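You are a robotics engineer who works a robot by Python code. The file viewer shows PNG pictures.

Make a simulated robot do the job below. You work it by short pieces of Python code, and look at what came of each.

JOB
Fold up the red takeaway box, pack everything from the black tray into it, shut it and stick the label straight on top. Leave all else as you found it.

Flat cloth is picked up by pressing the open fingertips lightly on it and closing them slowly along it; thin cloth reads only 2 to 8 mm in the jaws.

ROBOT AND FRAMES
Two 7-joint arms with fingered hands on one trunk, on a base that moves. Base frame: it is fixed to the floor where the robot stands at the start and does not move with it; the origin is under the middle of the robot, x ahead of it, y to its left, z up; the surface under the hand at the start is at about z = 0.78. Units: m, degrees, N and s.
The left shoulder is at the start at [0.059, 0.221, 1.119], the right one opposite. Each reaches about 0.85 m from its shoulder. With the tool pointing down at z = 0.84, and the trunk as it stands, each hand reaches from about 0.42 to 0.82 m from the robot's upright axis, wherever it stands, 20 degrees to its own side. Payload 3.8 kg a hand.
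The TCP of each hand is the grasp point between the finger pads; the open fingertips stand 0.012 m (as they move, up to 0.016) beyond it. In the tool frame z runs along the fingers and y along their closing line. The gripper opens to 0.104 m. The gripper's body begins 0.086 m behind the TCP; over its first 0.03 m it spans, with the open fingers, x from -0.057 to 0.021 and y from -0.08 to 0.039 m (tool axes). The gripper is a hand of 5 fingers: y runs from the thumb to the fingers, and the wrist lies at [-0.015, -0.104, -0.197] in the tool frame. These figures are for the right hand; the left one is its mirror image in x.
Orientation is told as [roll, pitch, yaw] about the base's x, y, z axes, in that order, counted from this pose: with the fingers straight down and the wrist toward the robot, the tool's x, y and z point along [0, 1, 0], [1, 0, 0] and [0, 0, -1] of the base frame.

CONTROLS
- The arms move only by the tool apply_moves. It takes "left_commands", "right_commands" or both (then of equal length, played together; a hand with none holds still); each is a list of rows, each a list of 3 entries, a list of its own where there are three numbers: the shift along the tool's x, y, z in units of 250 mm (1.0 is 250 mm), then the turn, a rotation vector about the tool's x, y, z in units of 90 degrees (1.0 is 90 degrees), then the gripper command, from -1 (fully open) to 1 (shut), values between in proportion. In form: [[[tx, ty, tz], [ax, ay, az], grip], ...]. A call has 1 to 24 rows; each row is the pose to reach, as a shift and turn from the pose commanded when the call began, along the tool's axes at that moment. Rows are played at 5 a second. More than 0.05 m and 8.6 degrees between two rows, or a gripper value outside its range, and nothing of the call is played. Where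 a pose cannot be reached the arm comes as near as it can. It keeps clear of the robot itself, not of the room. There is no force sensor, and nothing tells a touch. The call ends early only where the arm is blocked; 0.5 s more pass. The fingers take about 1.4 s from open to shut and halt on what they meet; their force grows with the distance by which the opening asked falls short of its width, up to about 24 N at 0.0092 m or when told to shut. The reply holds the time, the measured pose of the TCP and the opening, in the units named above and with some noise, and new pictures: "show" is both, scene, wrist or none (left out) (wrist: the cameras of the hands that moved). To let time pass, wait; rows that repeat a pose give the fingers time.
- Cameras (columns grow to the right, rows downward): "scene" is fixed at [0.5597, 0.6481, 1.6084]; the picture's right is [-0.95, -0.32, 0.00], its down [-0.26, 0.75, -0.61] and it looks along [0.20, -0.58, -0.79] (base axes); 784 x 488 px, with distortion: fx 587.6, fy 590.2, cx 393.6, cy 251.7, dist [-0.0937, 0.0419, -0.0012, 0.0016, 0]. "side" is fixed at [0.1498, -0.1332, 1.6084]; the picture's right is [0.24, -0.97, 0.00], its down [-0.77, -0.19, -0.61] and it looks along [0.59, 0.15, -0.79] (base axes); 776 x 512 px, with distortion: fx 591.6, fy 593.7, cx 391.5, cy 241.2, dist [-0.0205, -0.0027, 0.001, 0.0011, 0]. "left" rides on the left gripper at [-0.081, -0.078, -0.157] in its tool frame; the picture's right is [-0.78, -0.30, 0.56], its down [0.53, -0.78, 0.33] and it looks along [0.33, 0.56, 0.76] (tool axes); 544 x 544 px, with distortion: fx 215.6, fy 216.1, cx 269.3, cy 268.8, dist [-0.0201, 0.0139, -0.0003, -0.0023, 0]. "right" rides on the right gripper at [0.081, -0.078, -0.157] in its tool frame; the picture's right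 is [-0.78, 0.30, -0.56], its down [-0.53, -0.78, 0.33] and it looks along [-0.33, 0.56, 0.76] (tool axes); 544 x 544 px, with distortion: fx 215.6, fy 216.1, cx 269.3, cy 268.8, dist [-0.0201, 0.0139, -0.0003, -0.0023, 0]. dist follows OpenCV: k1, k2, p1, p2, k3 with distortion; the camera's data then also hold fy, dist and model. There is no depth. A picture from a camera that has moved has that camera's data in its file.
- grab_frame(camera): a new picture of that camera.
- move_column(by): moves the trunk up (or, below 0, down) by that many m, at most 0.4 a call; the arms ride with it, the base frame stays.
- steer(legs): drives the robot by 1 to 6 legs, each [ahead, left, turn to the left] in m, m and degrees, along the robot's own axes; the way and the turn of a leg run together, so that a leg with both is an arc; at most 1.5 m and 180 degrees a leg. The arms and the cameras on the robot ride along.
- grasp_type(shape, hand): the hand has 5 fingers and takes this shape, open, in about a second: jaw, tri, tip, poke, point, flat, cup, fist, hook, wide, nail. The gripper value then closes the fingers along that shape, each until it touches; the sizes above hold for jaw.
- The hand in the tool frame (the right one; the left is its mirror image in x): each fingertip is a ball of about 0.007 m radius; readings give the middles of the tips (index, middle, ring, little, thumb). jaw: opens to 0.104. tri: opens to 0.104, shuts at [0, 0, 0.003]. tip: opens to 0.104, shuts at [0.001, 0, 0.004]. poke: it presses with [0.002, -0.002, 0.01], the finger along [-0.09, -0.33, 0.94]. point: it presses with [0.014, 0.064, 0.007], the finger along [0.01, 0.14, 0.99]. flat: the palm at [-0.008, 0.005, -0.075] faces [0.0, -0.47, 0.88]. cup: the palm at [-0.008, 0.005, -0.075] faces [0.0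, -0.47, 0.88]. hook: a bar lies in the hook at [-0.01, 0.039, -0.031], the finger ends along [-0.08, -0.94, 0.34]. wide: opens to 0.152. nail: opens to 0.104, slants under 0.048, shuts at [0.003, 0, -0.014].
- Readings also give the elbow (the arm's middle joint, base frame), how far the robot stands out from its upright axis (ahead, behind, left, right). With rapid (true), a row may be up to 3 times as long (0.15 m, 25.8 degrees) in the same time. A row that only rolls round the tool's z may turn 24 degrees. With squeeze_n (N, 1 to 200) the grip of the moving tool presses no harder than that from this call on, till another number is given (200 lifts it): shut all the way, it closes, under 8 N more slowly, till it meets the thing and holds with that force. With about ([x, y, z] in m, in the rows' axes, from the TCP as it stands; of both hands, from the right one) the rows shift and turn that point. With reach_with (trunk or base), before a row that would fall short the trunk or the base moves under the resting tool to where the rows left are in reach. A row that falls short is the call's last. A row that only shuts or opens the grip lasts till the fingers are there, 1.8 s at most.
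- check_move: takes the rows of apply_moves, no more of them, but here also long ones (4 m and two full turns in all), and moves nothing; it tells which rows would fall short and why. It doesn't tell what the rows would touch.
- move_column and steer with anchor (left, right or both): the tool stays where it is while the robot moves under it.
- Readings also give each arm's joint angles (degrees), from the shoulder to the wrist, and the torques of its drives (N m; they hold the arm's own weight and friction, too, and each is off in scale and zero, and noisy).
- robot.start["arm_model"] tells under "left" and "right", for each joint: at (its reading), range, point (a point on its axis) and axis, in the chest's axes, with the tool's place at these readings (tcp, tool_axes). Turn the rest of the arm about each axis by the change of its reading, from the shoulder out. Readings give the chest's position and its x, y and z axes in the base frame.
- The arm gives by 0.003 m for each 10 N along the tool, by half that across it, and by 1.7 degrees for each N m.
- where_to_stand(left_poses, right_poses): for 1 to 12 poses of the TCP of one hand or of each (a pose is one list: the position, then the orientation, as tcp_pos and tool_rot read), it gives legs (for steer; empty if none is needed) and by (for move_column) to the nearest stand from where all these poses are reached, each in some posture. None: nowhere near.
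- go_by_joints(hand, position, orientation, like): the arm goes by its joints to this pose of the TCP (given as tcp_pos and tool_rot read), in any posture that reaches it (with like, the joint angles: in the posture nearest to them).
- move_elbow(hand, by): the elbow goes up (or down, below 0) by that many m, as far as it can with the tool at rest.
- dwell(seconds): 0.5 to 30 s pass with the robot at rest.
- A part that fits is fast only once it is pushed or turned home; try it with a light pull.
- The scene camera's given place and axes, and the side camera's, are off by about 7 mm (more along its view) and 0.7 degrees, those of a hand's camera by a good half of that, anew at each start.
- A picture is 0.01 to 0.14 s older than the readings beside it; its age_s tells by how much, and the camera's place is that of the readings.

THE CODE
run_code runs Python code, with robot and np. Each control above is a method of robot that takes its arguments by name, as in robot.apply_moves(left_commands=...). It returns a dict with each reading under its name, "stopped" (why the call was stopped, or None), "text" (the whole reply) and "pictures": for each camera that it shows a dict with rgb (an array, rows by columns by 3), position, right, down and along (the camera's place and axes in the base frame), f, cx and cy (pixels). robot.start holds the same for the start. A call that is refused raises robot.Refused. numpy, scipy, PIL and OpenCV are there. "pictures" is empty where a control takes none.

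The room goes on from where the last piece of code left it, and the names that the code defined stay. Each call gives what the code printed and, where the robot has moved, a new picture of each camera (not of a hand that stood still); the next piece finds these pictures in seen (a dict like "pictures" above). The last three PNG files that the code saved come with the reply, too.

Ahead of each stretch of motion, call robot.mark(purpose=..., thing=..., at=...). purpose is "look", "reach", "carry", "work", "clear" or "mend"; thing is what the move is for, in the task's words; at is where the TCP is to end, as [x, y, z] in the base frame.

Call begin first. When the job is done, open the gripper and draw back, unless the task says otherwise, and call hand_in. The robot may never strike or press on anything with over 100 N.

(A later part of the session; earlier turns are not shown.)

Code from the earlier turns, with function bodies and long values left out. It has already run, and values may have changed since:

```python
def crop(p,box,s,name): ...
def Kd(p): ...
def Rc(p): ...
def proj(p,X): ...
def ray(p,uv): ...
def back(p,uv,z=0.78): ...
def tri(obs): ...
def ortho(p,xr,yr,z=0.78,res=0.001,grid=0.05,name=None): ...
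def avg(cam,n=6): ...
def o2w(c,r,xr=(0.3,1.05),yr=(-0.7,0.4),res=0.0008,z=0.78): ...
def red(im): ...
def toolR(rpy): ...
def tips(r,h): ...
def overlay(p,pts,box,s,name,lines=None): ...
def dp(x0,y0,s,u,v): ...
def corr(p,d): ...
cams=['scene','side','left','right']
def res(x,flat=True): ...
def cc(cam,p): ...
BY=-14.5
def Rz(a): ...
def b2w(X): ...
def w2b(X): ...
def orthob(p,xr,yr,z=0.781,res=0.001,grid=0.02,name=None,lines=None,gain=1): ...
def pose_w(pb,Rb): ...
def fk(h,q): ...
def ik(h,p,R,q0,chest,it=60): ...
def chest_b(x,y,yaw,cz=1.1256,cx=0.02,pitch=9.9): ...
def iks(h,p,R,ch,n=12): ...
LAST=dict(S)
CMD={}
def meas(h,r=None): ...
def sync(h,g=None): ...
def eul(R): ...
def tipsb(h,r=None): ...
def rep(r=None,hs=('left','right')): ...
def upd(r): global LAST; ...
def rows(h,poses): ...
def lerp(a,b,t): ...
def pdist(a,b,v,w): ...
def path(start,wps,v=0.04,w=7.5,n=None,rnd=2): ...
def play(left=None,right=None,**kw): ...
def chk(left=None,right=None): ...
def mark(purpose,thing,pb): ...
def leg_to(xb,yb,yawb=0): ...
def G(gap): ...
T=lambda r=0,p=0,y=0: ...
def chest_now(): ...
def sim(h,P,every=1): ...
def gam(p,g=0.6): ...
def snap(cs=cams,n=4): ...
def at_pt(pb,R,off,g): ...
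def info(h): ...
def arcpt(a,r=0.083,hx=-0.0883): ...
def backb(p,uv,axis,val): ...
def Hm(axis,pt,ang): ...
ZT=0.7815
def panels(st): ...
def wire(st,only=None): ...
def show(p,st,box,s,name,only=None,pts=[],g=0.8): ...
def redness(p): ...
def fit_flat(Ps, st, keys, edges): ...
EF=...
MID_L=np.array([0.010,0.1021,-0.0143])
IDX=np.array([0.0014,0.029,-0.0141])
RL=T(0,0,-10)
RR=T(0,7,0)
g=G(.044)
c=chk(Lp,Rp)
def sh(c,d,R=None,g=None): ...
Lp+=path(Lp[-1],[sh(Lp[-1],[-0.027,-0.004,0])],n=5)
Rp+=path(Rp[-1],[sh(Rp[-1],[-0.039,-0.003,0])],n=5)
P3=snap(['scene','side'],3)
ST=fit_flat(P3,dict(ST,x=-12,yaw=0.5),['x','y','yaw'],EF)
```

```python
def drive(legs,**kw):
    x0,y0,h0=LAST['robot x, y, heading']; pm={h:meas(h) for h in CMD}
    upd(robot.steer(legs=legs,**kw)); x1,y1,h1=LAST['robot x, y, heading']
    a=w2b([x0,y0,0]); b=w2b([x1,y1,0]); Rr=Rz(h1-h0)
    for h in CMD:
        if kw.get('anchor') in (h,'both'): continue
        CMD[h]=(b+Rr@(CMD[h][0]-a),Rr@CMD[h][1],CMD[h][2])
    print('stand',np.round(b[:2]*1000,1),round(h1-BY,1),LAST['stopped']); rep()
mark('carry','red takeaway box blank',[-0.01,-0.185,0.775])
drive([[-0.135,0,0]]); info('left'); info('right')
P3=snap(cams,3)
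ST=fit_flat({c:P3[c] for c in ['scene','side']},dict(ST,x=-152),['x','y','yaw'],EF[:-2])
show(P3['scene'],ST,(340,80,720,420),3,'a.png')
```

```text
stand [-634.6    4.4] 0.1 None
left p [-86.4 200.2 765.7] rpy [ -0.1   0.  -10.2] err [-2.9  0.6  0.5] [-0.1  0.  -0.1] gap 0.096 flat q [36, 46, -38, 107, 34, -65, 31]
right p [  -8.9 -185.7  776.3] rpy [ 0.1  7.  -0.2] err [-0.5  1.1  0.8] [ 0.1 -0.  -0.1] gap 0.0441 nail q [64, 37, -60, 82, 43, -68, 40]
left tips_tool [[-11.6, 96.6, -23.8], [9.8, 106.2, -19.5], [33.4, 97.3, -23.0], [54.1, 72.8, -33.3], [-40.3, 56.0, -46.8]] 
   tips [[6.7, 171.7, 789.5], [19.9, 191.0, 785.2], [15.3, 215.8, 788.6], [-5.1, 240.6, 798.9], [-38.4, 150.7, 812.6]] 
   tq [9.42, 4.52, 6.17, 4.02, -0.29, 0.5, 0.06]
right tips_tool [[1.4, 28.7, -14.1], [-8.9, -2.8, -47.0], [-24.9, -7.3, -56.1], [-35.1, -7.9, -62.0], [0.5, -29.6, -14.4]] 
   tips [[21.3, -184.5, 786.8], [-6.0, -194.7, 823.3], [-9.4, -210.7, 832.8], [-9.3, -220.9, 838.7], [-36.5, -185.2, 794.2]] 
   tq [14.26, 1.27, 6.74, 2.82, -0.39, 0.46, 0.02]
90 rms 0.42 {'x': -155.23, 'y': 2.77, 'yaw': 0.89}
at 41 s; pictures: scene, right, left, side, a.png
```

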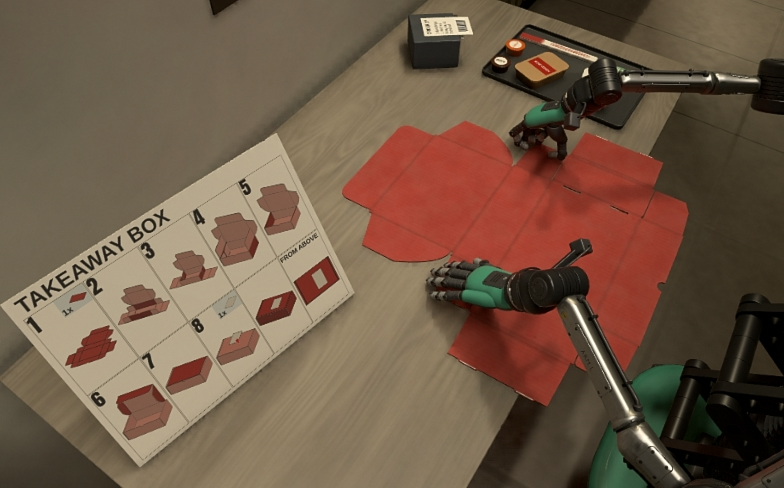

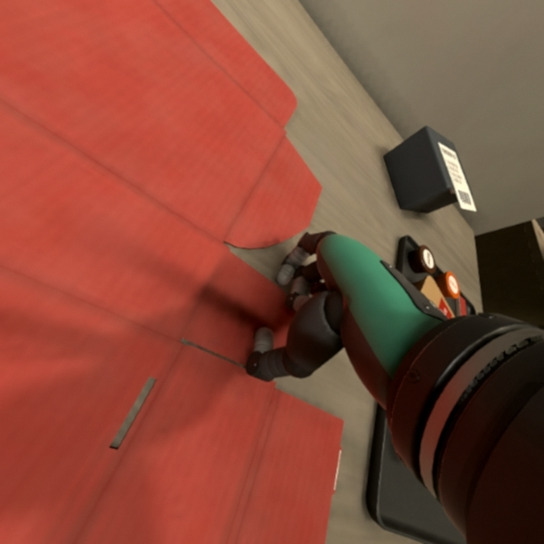

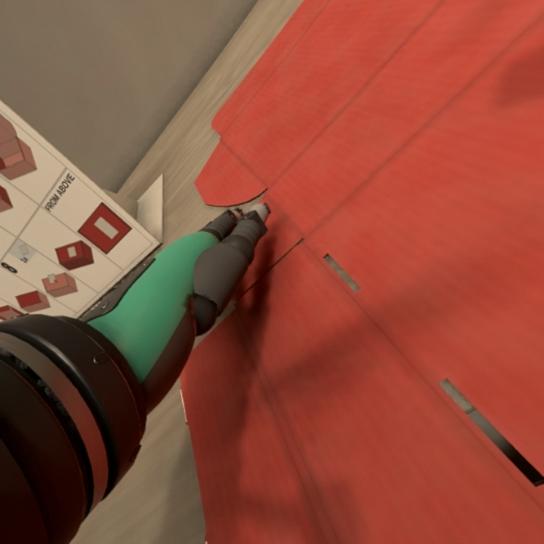

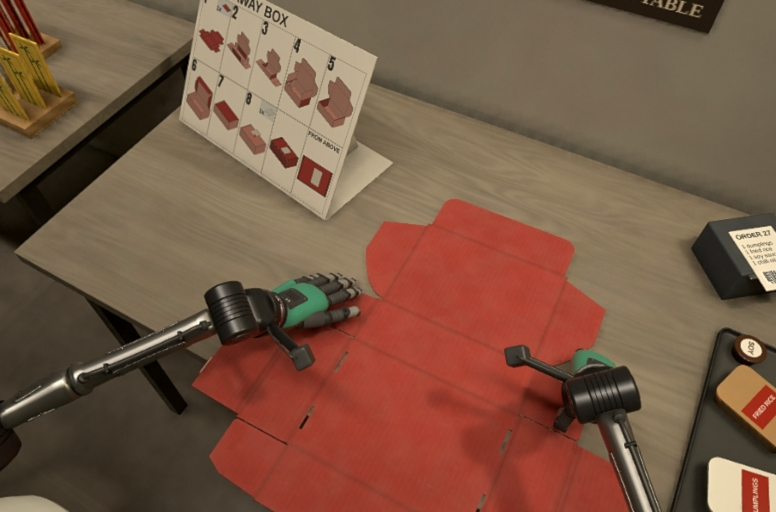

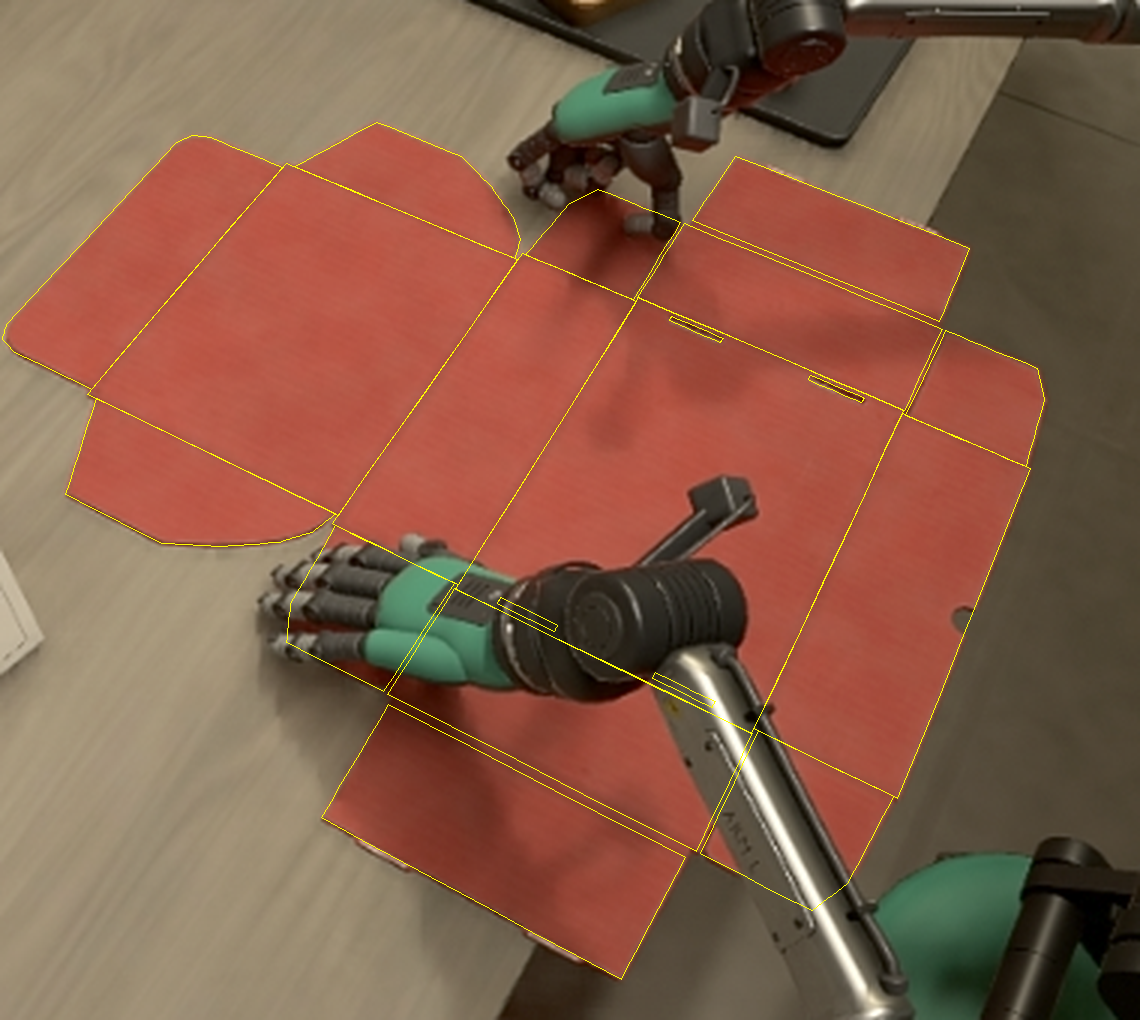

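```python
def Bp(x,y,z,st=None):
    st=st or ST; return Rz(st['yaw'])@np.array([x,y,z])/1000+np.array([st['x']/1000,st['y']/1000,ZT])
def BT(r=0,p=0,y=0,st=None): return Rz((st or ST)['yaw'])@T(r,p,y)
TH=np.array([0.001,-0.0295,-0.0143]); g=G(.044)
def fw(a,rho=73,off=9.,y=-35):
    t=np.radians(a); return Bp(-91-rho*np.cos(t)-off*np.sin(t),y,rho*np.sin(t)-off*np.cos(t))
RL=BT(0,0,-85)
Lp=path(CMD['left'],[sh(CMD['left'],[0,0,0.035]),at_pt(Bp(25,35,40),RL,MID_L,-1),at_pt(Bp(25,35,-5),RL,MID_L,-1)],n=18)
Rp=path(CMD['right'],[sh(CMD['right'],[0.006,0,0.04]),at_pt(Bp(-90,-45,50),BT(0,-8,0),TH,g),at_pt(Bp(-188,-35,30),BT(0,-22,0),TH,g),at_pt(Bp(-188,-35,-12),BT(0,-23,0),TH,g)],n=18)
Rq=[at_pt(Bp(-176,-35,-12),BT(0,-23,0),TH,g),at_pt(Bp(-164,-35,-11),BT(0,-23,0),TH,g)]
Ra=[at_pt(fw(a,73-min(a,60)/60*5),BT(0,-23+23*min(a,60)/60,0),TH,g) for a in range(10,121,10)]
sim('right',Rp+Rq+Ra,4)
c=chk(Lp,Rp+Rq+Ra)
```

```text
0 [  -5 -187  798] [ 66  37 -59  83  44 -70  39] e0.0 elb [-0.36 -0.38  1.  ]
4 [ -75 -137  817] [ 61  43 -61 106  35 -77  55] e0.0 elb [-0.39 -0.4   0.99]
8 [-151  -88  819] [ 56  44 -65 123  22 -84  68] e0.0 elb [-0.4  -0.4   0.97]
12 [-231  -47  818] [ 50  40 -75 136   2 -95  78] e0.0 elb [-0.41 -0.39  0.94]
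15 [-296  -37  807] [  47   38  -92  141  -22 -102   86] e4.3 elb [-0.43 -0.38  0.92]
16 [-310  -36  790] [  45   39  -97  140  -29 -102   89] e0.0 elb [-0.44 -0.38  0.92]
20 [-286  -35  781] [ 47  39 -93 138 -21 -98  88] e0.0 elb [-0.43 -0.38  0.93]
24 [-266  -35  816] [  52   37  -76  138   10 -101   80] e0.0 elb [-0.4  -0.37  0.94]
28 [-225  -34  835] [  56   35  -69  131   21 -100   74] e0.0 elb [-0.39 -0.37  0.95]
31 [-190  -34  831] [ 57  34 -67 125  23 -95  71] e0.2 elb [-0.38 -0.36  0.96]
every row is in reach
left fingertips at the last pose, as now bent (base frame): [[0.462, -0.041, 0.787], [0.482, -0.054, 0.783], [0.506, -0.05, 0.788], [0.531, -0.028, 0.797], [0.441, 0.003, 0.81]]
right fingertips at the last pose, as now bent (base frame): [[0.44, -0.113, 0.846], [0.407, -0.115, 0.879], [0.399, -0.13, 0.888], [0.396, -0.14, 0.894], [0.383, -0.099, 0.847]]
at 41 s; pictures: scene, side
```

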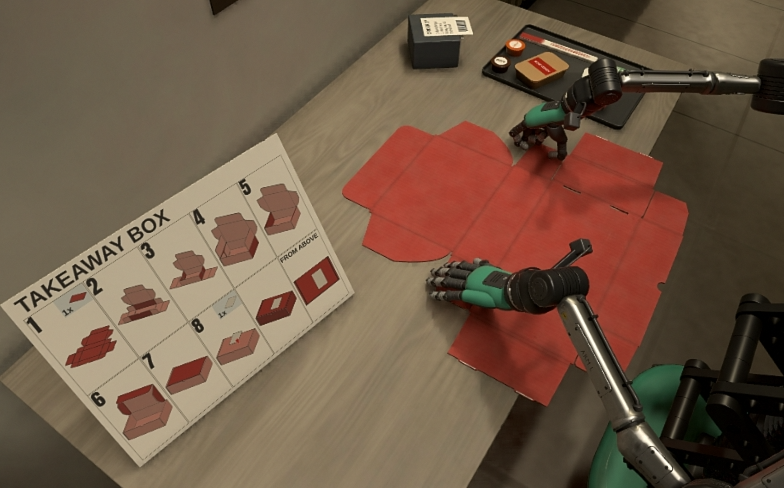

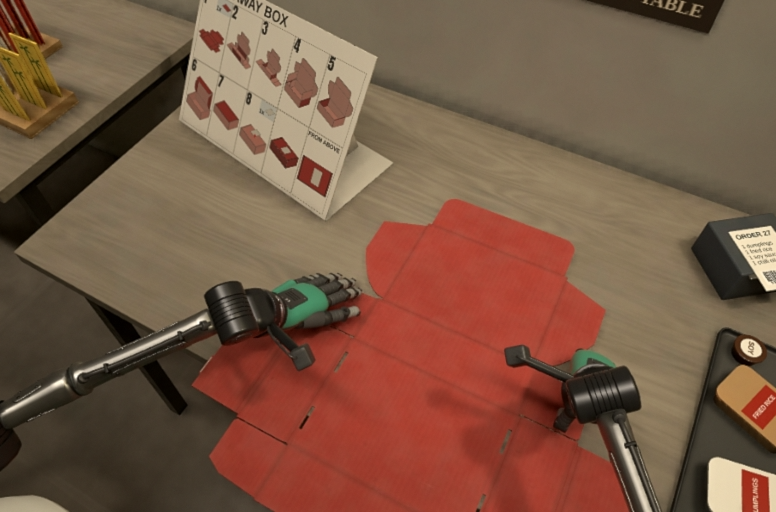

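```python
mark('reach','front wall of the red takeaway box',Rp[-1][0])
r=play(Lp,Rp); info('left'); info('right')
P3=snap(cams,2)
ST=fit_flat({c:P3[c] for c in ['scene','side']},ST,['x','y','yaw'],EF[:-2])
show(P3['right'],ST,(100,150,420,440),3.5,'a.png',only=['front','base'],pts=tipsb('right')[[0,4]])
```

```text
left p [-154.1  138.9  764.7] rpy [  0.4  -0.8 -84.3] err [-2.9  0.2  2.5] [-0.8 -0.5 -0.2] gap 0.096 flat q [43, 45, -42, 98, 84, -71, -53]
right p [-309.4  -34.1  768.2] rpy [  0.2 -23.3   0.7] err [0.5 1.6 0.3] [ 0.2 -0.3 -0.1] gap 0.0444 nail q [41, 39, -96, 137, -33, -98, 90]
left tips_tool [[-11.6, 96.6, -23.8], [11.0, 107.5, -20.3], [33.4, 97.3, -23.0], [53.9, 70.9, -30.8], [-40.3, 56.0, -46.8]] 
   tips [[-156.2, 42.0, 789.8], [-132.6, 33.3, 786.6], [-111.4, 45.8, 789.3], [-93.7, 74.2, 796.9], [-189.0, 79.8, 812.0]] 
   tq [9.37, 3.37, 5.06, 3.06, 0.44, 0.3, -0.08]
right tips_tool [[1.4, 28.7, -14.1], [-8.9, -2.8, -47.0], [-24.9, -7.3, -56.1], [-35.1, -7.9, -62.0], [0.5, -29.6, -14.4]] 
   tips [[-288.7, -32.5, 792.5], [-330.5, -43.4, 810.2], [-338.0, -59.5, 816.8], [-340.7, -69.8, 821.9], [-342.3, -34.0, 769.7]] 
   tq [5.05, 0.12, 3.65, 5.85, -0.93, 0.09, 0.04]
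119 rms 0.38 {'x': -155.34, 'y': 2.61, 'yaw': 0.88}
at 45 s; pictures: scene, right, left, side, a.png
```

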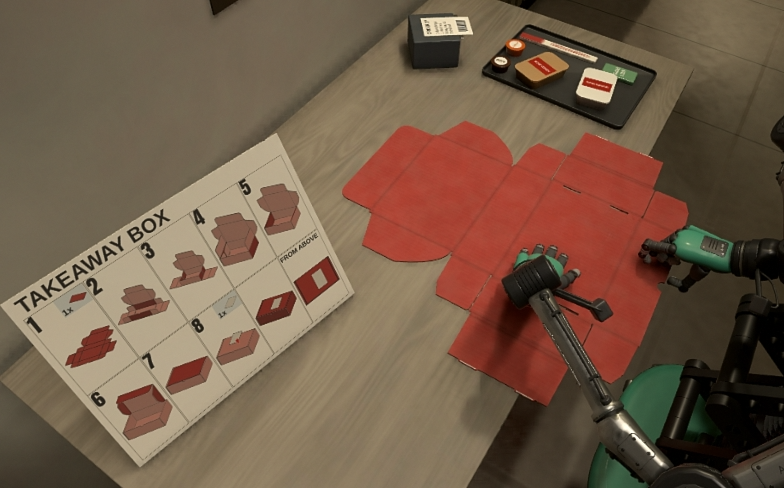

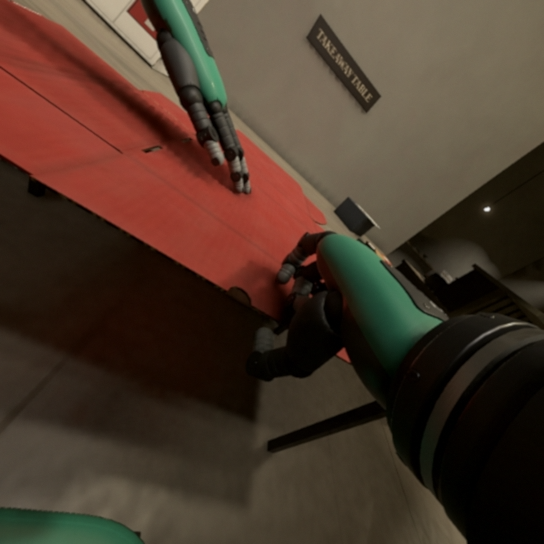

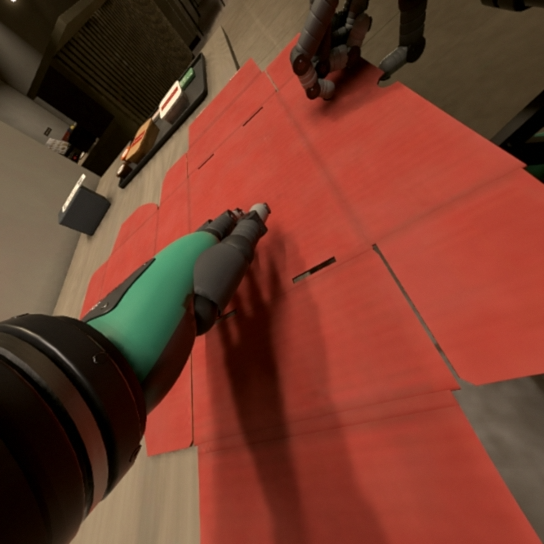

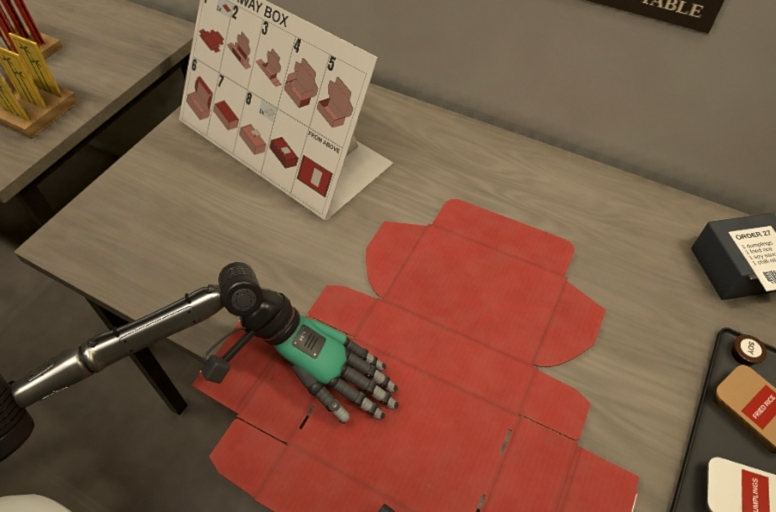

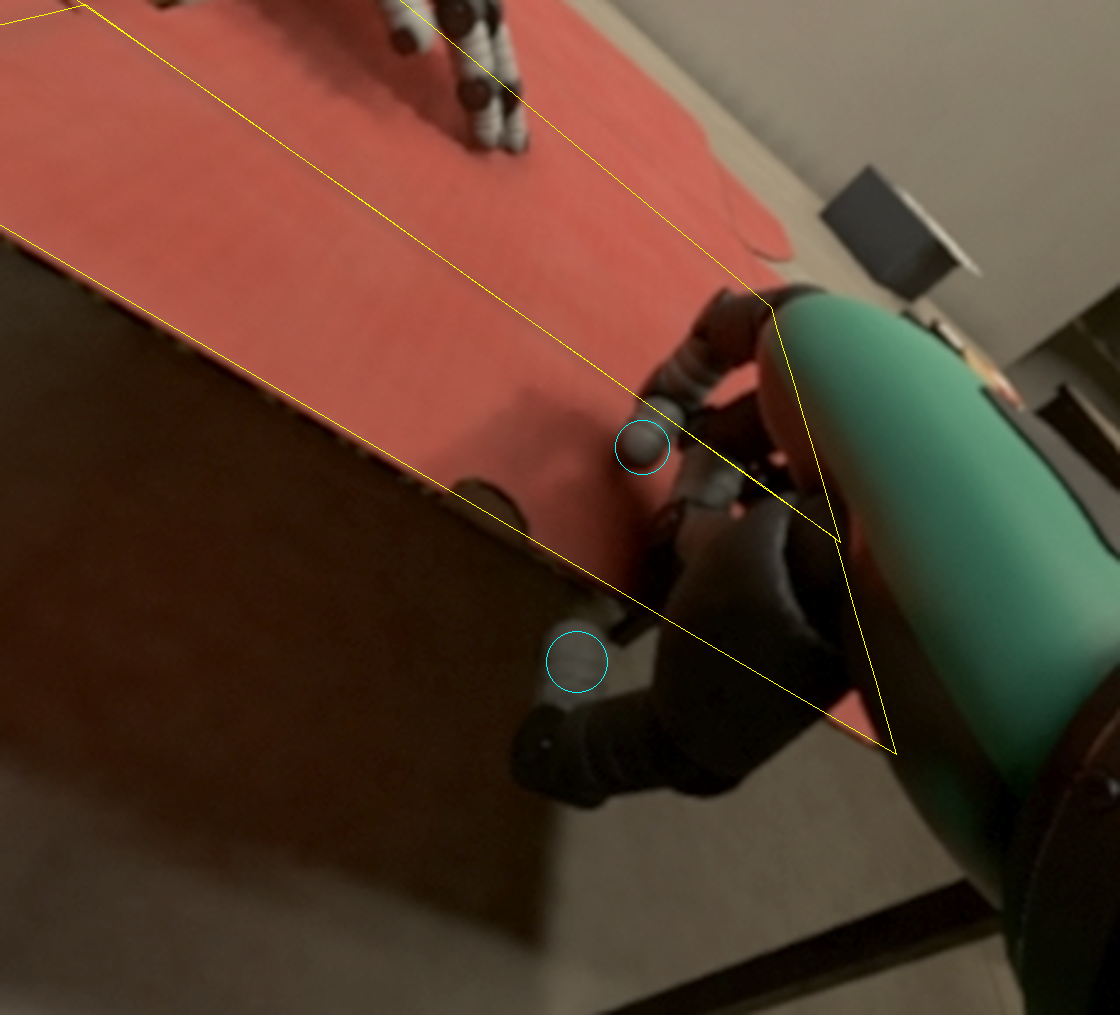

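```python
mark('work','front wall of the red takeaway box',Ra[-1][0])
Rq=[at_pt(Bp(-182,-35,-14.5),BT(0,-25,0),TH,g),at_pt(Bp(-172,-35,-14),BT(0,-25,0),TH,g),at_pt(Bp(-164,-35,-10),BT(0,-24,0),TH,g)]
r=play(right=Rq+Ra[:5]); info('right'); info('left')
P3=snap(cams,2)
show(P3['scene'],dict(ST,front=50),(480,150,740,420),4,'a.png',pts=tipsb('right')[[0,4]])
```

```text
left p [-152.8  137.5  770. ] rpy [  0.6  -2.6 -83.3] err [-1.6 -1.2  7.8] [-2.5 -0.9  0.8] gap 0.0 flat q [43, 45, -41, 98, 85, -70, -54]
right p [-267.7  -34.9  815.3] rpy [ 0.4 -3.9  1.2] err [-1.3  0.  -0.8] [ 0.4 -0.1  0.3] gap 0.0456 nail q [48, 37, -73, 138, 8, -100, 78]
right tips_tool [[1.4, 28.7, -14.1], [-8.9, -2.8, -47.0], [-24.9, -7.3, -56.1], [-35.1, -7.9, -62.0], [0.0, -31.5, -14.4]] 
   tips [[-240.0, -33.1, 831.3], [-273.5, -44.3, 861.9], [-278.2, -60.5, 870.6], [-279.0, -70.7, 876.4], [-300.1, -35.7, 827.5]] 
   tq [10.84, -0.6, 7.67, 3.87, -2.1, 0.98, 0.21]
left tips_tool [[-9.3, 97.7, -26.3], [14.2, 108.5, -21.8], [33.4, 97.3, -23.0], [54.1, 72.3, -33.0], [-40.3, 56.0, -46.8]] 
   tips [[-151.1, 40.7, 800.6], [-126.4, 32.5, 796.8], [-108.7, 45.9, 797.7], [-91.2, 73.6, 806.8], [-187.0, 79.3, 818.9]] 
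   tq [4.55, 3.98, 1.06, 2.88, -0.32, -1.58, -0.28]
at 47 s; pictures: scene, right, left, side, a.png
```

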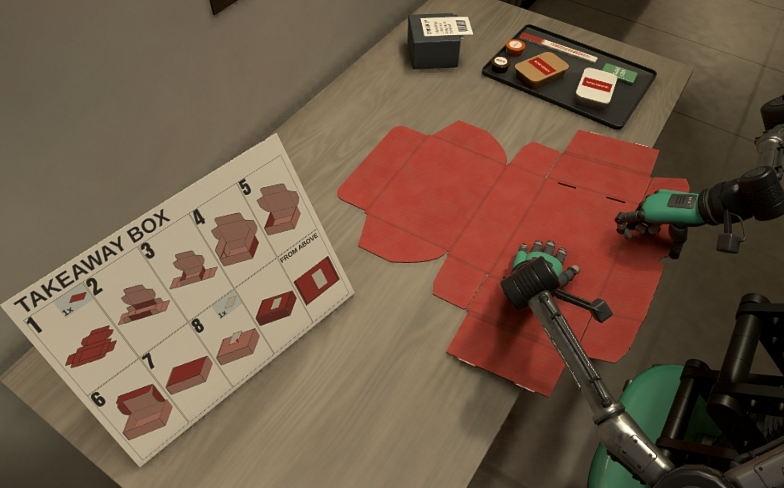

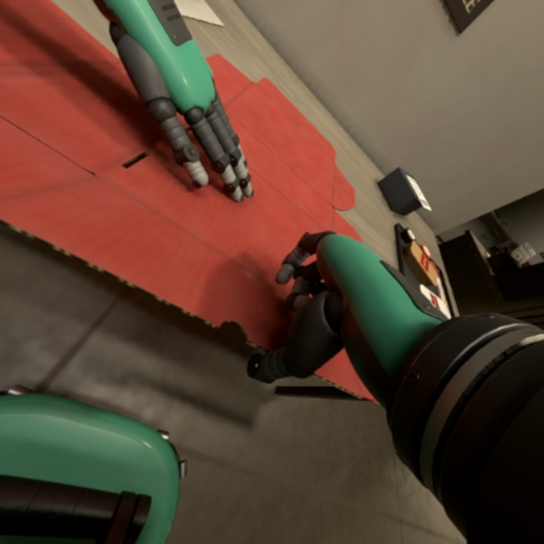

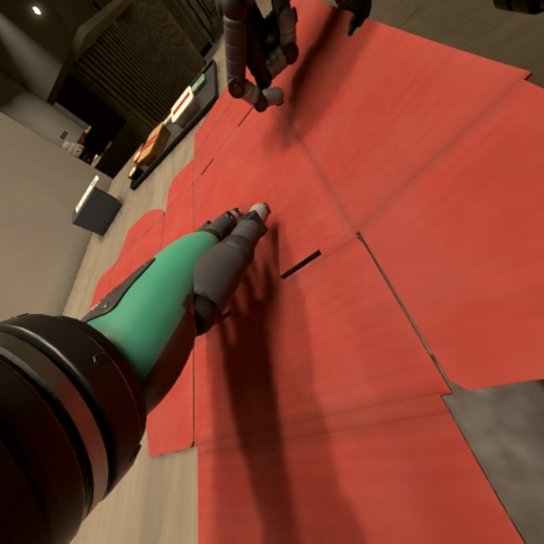

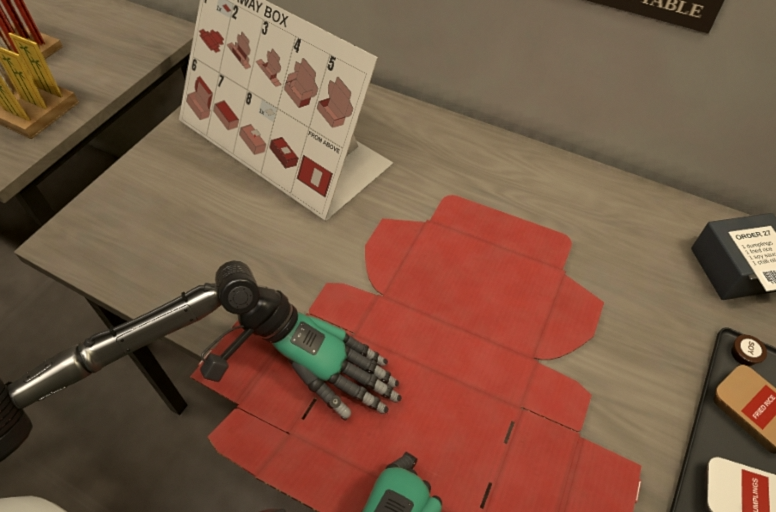

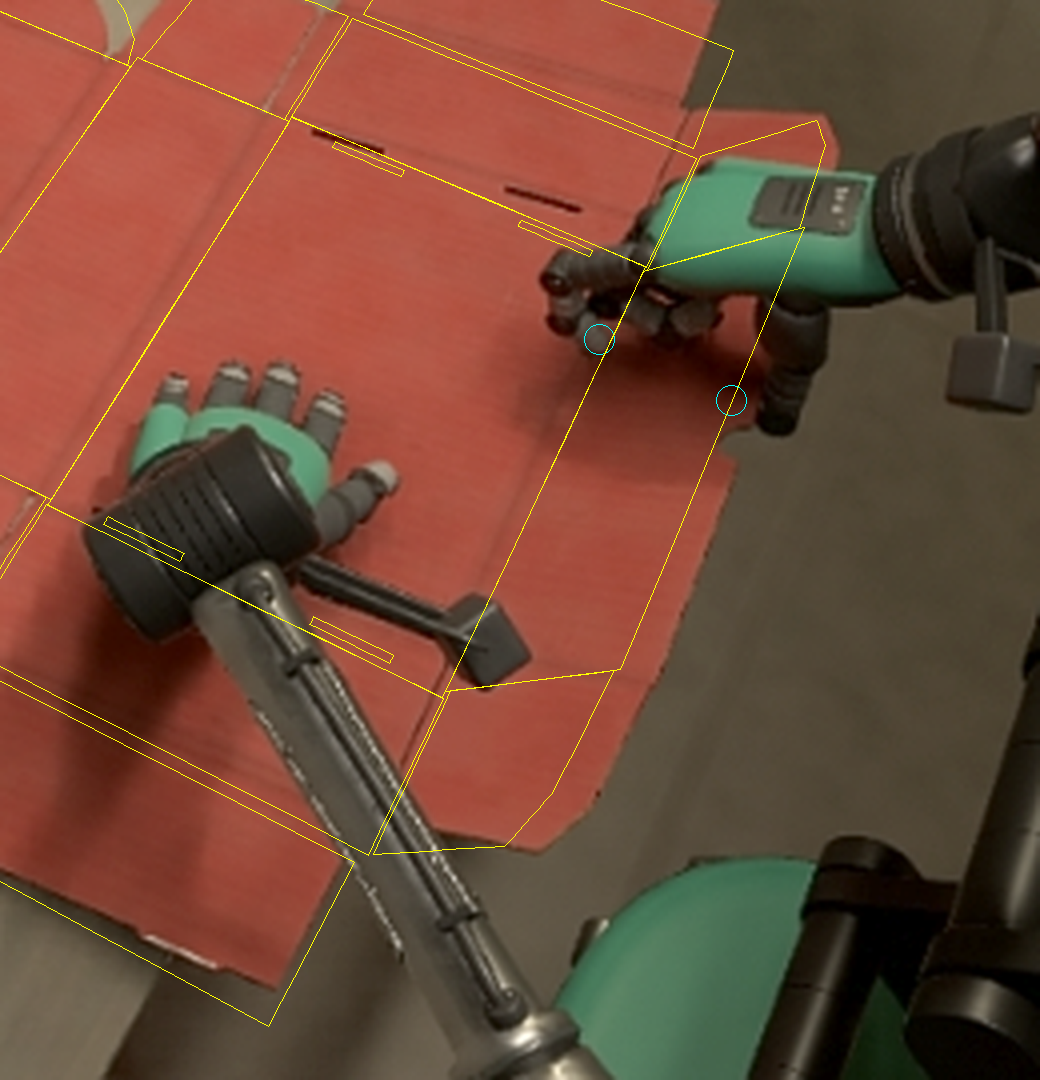

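```python
Lp=path(CMD['left'],[sh(CMD['left'],[-0.018,0,-0.007])],n=4)
r=play(Lp); info('right'); info('left')
P3=snap(cams,2)
ST=fit_flat({c:P3[c] for c in ['scene','side']},dict(ST,x=-150),['x','y','yaw'],EF[6:-2])
show(P3['scene'],dict(ST,front=50),(480,150,740,420),4,'a.png',pts=tipsb('right')[[0,4]])
```

```text
left p [-165.7  137.7  762.7] rpy [  0.7  -3.  -82.7] err [ 3.5 -1.   7.5] [-2.9 -1.   1.4] gap 0.0962 flat q [40, 47, -41, 101, 84, -67, -52]
right p [-266.9  -34.1  815.5] rpy [ 0.4 -3.9  1.1] err [-0.5  0.8 -0.6] [ 0.4 -0.1  0.2] gap 0.0444 nail q [48, 37, -73, 138, 8, -100, 78]
right tips_tool [[1.4, 28.7, -14.1], [-8.9, -2.8, -47.0], [-24.9, -7.3, -56.1], [-35.1, -7.9, -62.0], [2.1, -29.9, -14.7]] 
   tips [[-239.2, -32.3, 831.5], [-272.7, -43.4, 862.1], [-277.5, -59.6, 870.8], [-278.3, -69.9, 876.6], [-297.7, -32.7, 828.1]] 
   tq [10.39, -1.11, 7.05, 4.28, -1.72, 0.32, 0.12]
left tips_tool [[-13.3, 96.0, -23.7], [12.6, 106.4, -21.0], [33.4, 97.3, -23.0], [54.6, 74.9, -33.4], [-40.3, 56.0, -46.8]] 
   tips [[-167.1, 42.1, 791.2], [-140.1, 35.0, 789.4], [-120.6, 46.8, 791.2], [-102.6, 72.2, 800.6], [-199.4, 79.5, 811.9]] 
   tq [2.55, 5.09, -1.06, 1.95, -0.72, -2.79, -0.52]
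84 rms 0.25 {'x': -152.28, 'y': 3.26, 'yaw': 2.05}
at 48 s; pictures: scene, left, side, a.png
```

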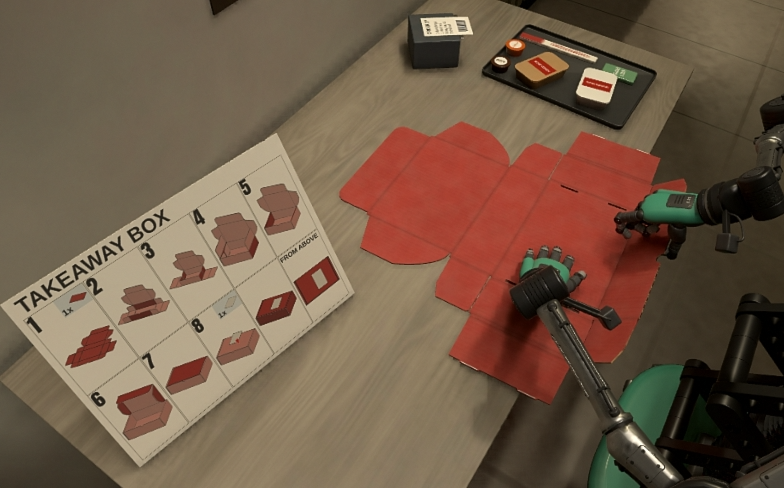

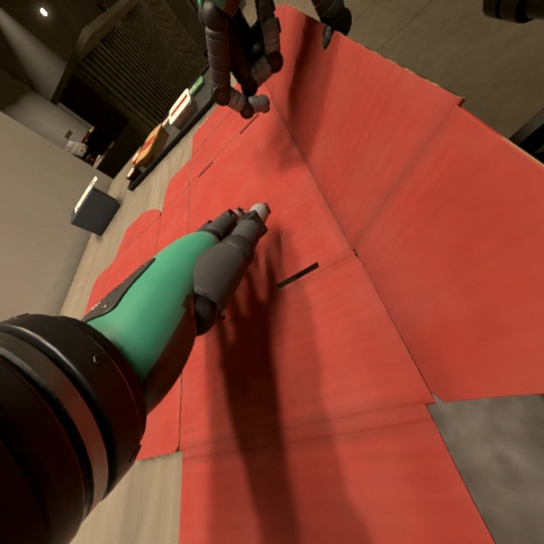

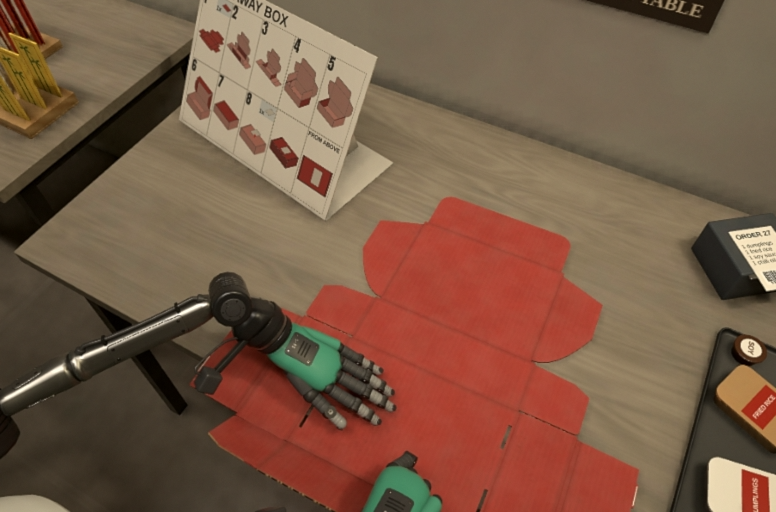

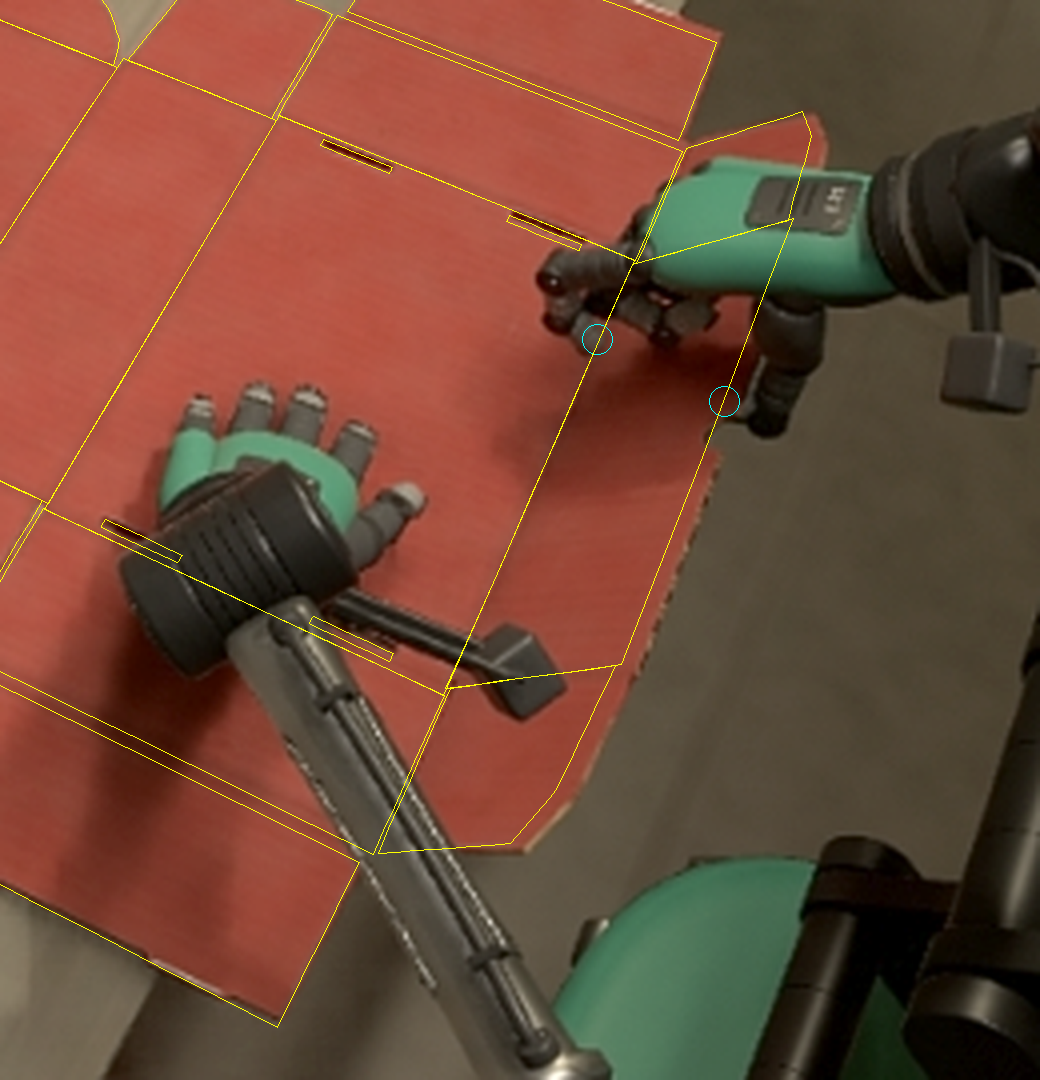

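```python
def rot_about(c,off,Rw):
    pt=c[0]+c[1]@off; R=Rw@c[1]; return (pt-R@off,R,c[2])
Ra=[at_pt(fw(a,68,y=-36),BT(0,-23+23*min(a,60)/60,0),TH,g) for a in (56,64,72,80,88,96,104,110,116)]
Lp=path(CMD['left'],[rot_about(CMD['left'],MID_L,Rz(-10))],n=len(Ra))
r=play(Lp,Ra); info('right'); info('left')
P3=snap(cams,2)
ST=fit_flat({c:P3[c] for c in ['scene','side']},ST,['x','y','yaw'],EF[6:-2])
show(P3['scene'],dict(ST,front=116),(480,150,740,420),4,'a.png',pts=tipsb('right')[[0,4]])
```

```text
left p [-153.2  139.9  762.6] rpy [  0.7  -2.5 -93.3] err [-1.8 -0.8  7.4] [-2.5 -0.5  0.8] gap 0.0962 flat q [45, 42, -43, 92, 88, -75, -65]
right p [-194.7  -33.2  835.3] rpy [0.3 0.1 2.2] err [-4.   1.9  3. ] [0.3 0.1 0.2] gap 0.0447 nail q [55, 34, -64, 126, 22, -96, 69]
right tips_tool [[1.4, 28.7, -14.1], [-8.9, -2.8, -47.0], [-24.9, -7.3, -56.1], [-35.1, -7.9, -62.0], [1.0, -30.0, -14.8]] 
   tips [[-166.0, -30.8, 849.4], [-197.1, -42.4, 882.3], [-200.9, -58.7, 891.3], [-201.1, -68.9, 897.1], [-224.7, -33.4, 850.2]] 
   tq [11.33, -0.17, 7.07, 2.92, -1.27, 0.76, 0.06]
left tips_tool [[-11.9, 96.3, -22.9], [10.4, 106.9, -20.0], [33.4, 97.3, -23.0], [53.7, 73.0, -32.9], [-40.3, 56.0, -46.8]] 
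   tips [[-170.8, 45.5, 789.5], [-149.2, 33.6, 787.4], [-125.7, 42.0, 790.2], [-104.1, 65.5, 799.3], [-197.1, 88.4, 811.3]] 
   tq [5.32, 4.34, 0.47, 1.18, -0.91, -1.49, -0.36]
83 rms 0.25 {'x': -153.97, 'y': 2.22, 'yaw': 2.68}
at 51 s; pictures: scene, right, left, side, a.png
```

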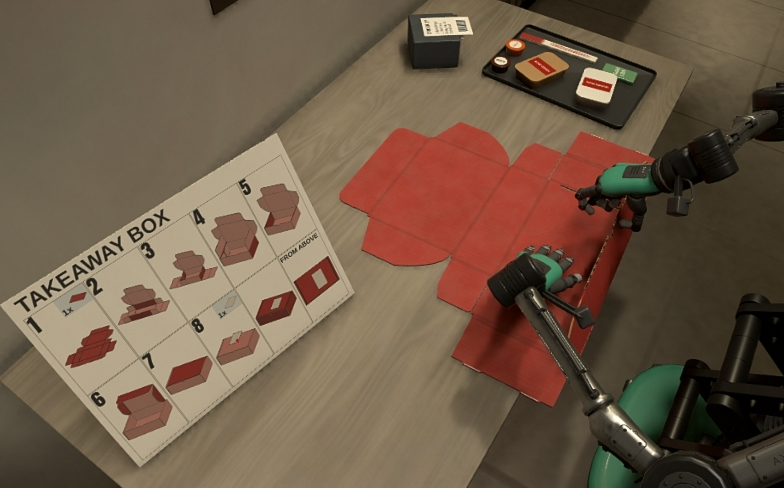

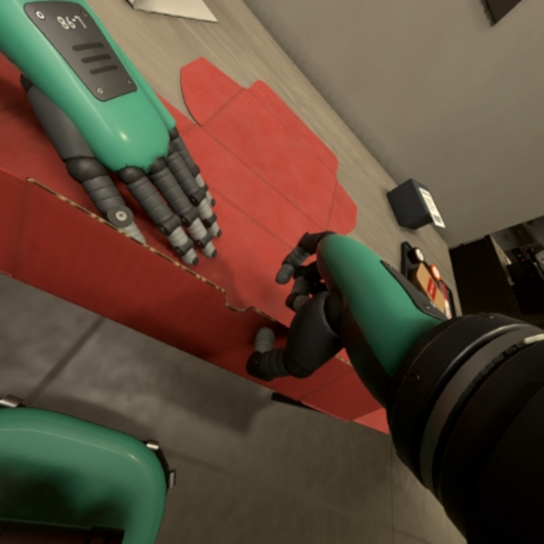

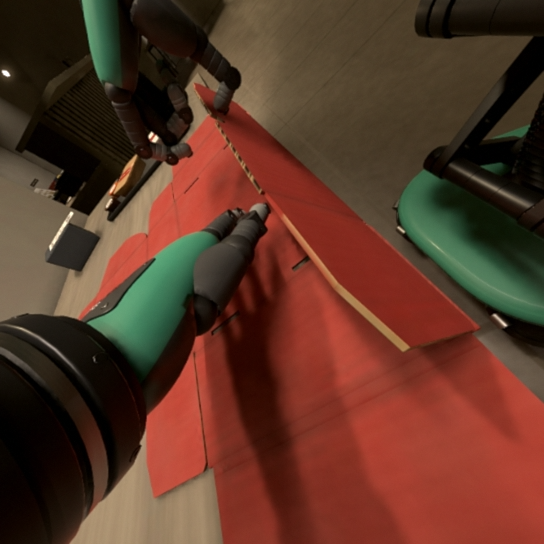

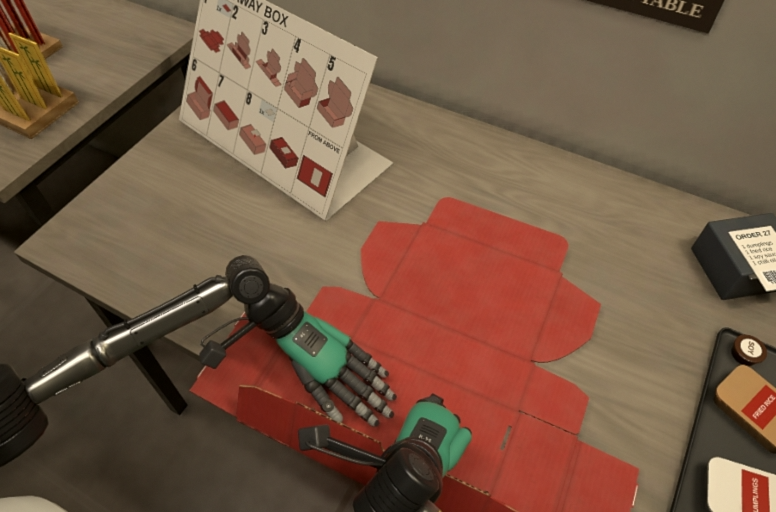

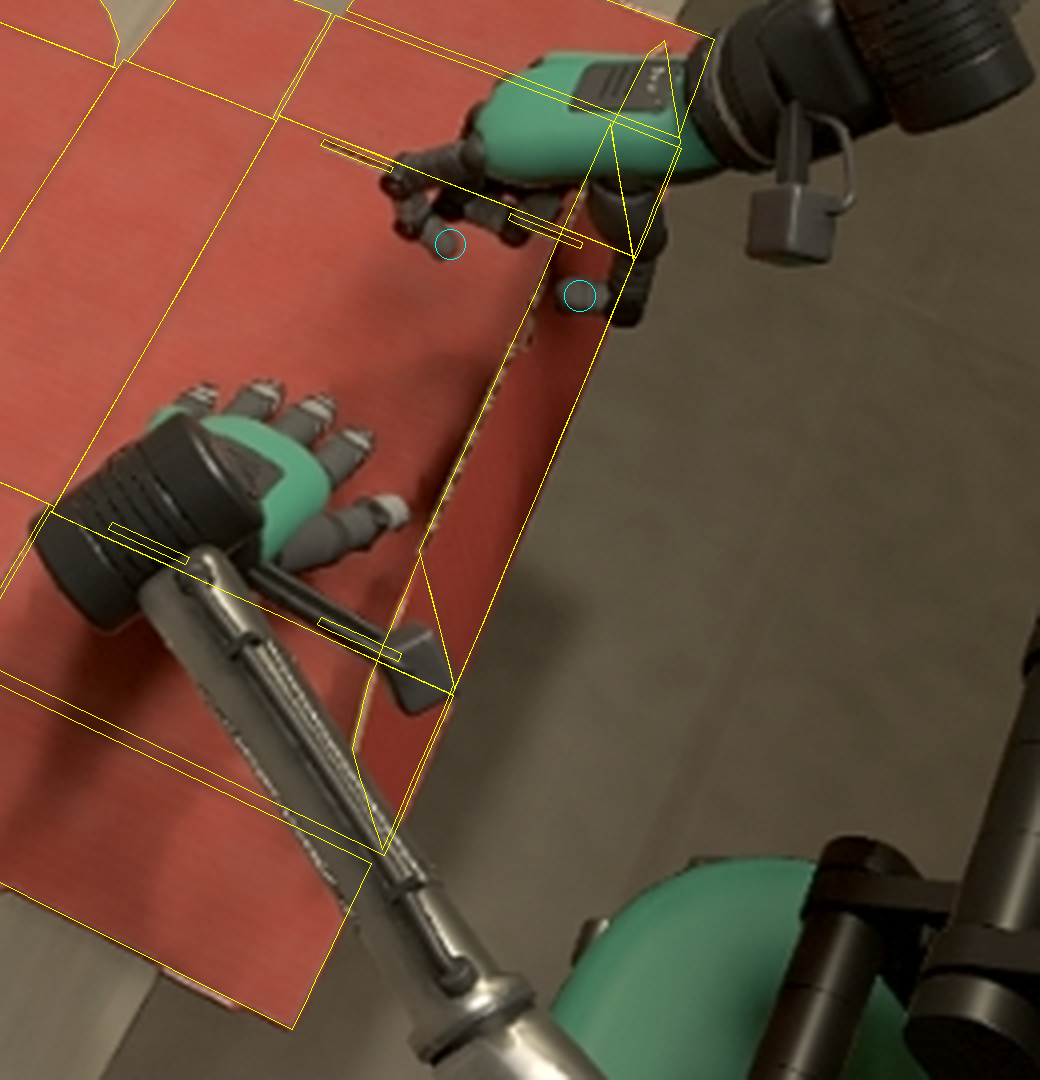

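```python
mark('clear','front wall of the red takeaway box',at_pt(fw(80,68),BT(),TH,g)[0])
Ra=[at_pt(fw(a,68,y=-36),BT(),TH,g) for a in (108,98,88,78)]
r=play(right=Ra); info('right')
P3=snap(cams,2)
show(P3['scene'],dict(ST,front=90),(480,150,740,420),4,'a.png',pts=tipsb('right')[[0,4]])
show(P3['left'],dict(ST,front=90),(150,0,544,400),3,'b.png',pts=tipsb('right')[[0,4]],only=['front','eFL','base'])
```

```text
left p [-153.3  139.6  762.4] rpy [  0.6  -2.5 -93.3] err [-1.9 -1.2  7.2] [-2.5 -0.4  0.8] gap 0.0962 flat q [45, 42, -43, 92, 88, -76, -65]
right p [-236.7  -38.   833.8] rpy [ 0.4 -0.1  2.6] err [-0.1  0.7  2. ] [ 0.4 -0.1 -0.1] gap 0.0447 nail q [53, 37, -67, 134, 20, -99, 72]
right tips_tool [[1.4, 28.7, -14.1], [-8.9, -2.8, -47.0], [-24.9, -7.3, -56.1], [-35.1, -7.9, -62.0], [2.5, -29.2, -15.4]] 
   tips [[-208.1, -35.4, 848.0], [-239.2, -47.3, 880.7], [-243.0, -63.6, 889.7], [-243.1, -73.8, 895.5], [-266.0, -36.9, 849.2]] 
   tq [9.62, -0.41, 5.82, 2.69, -0.86, 0.09, -0.05]
at 52 s; pictures: scene, right, side, a.png, b.png
```

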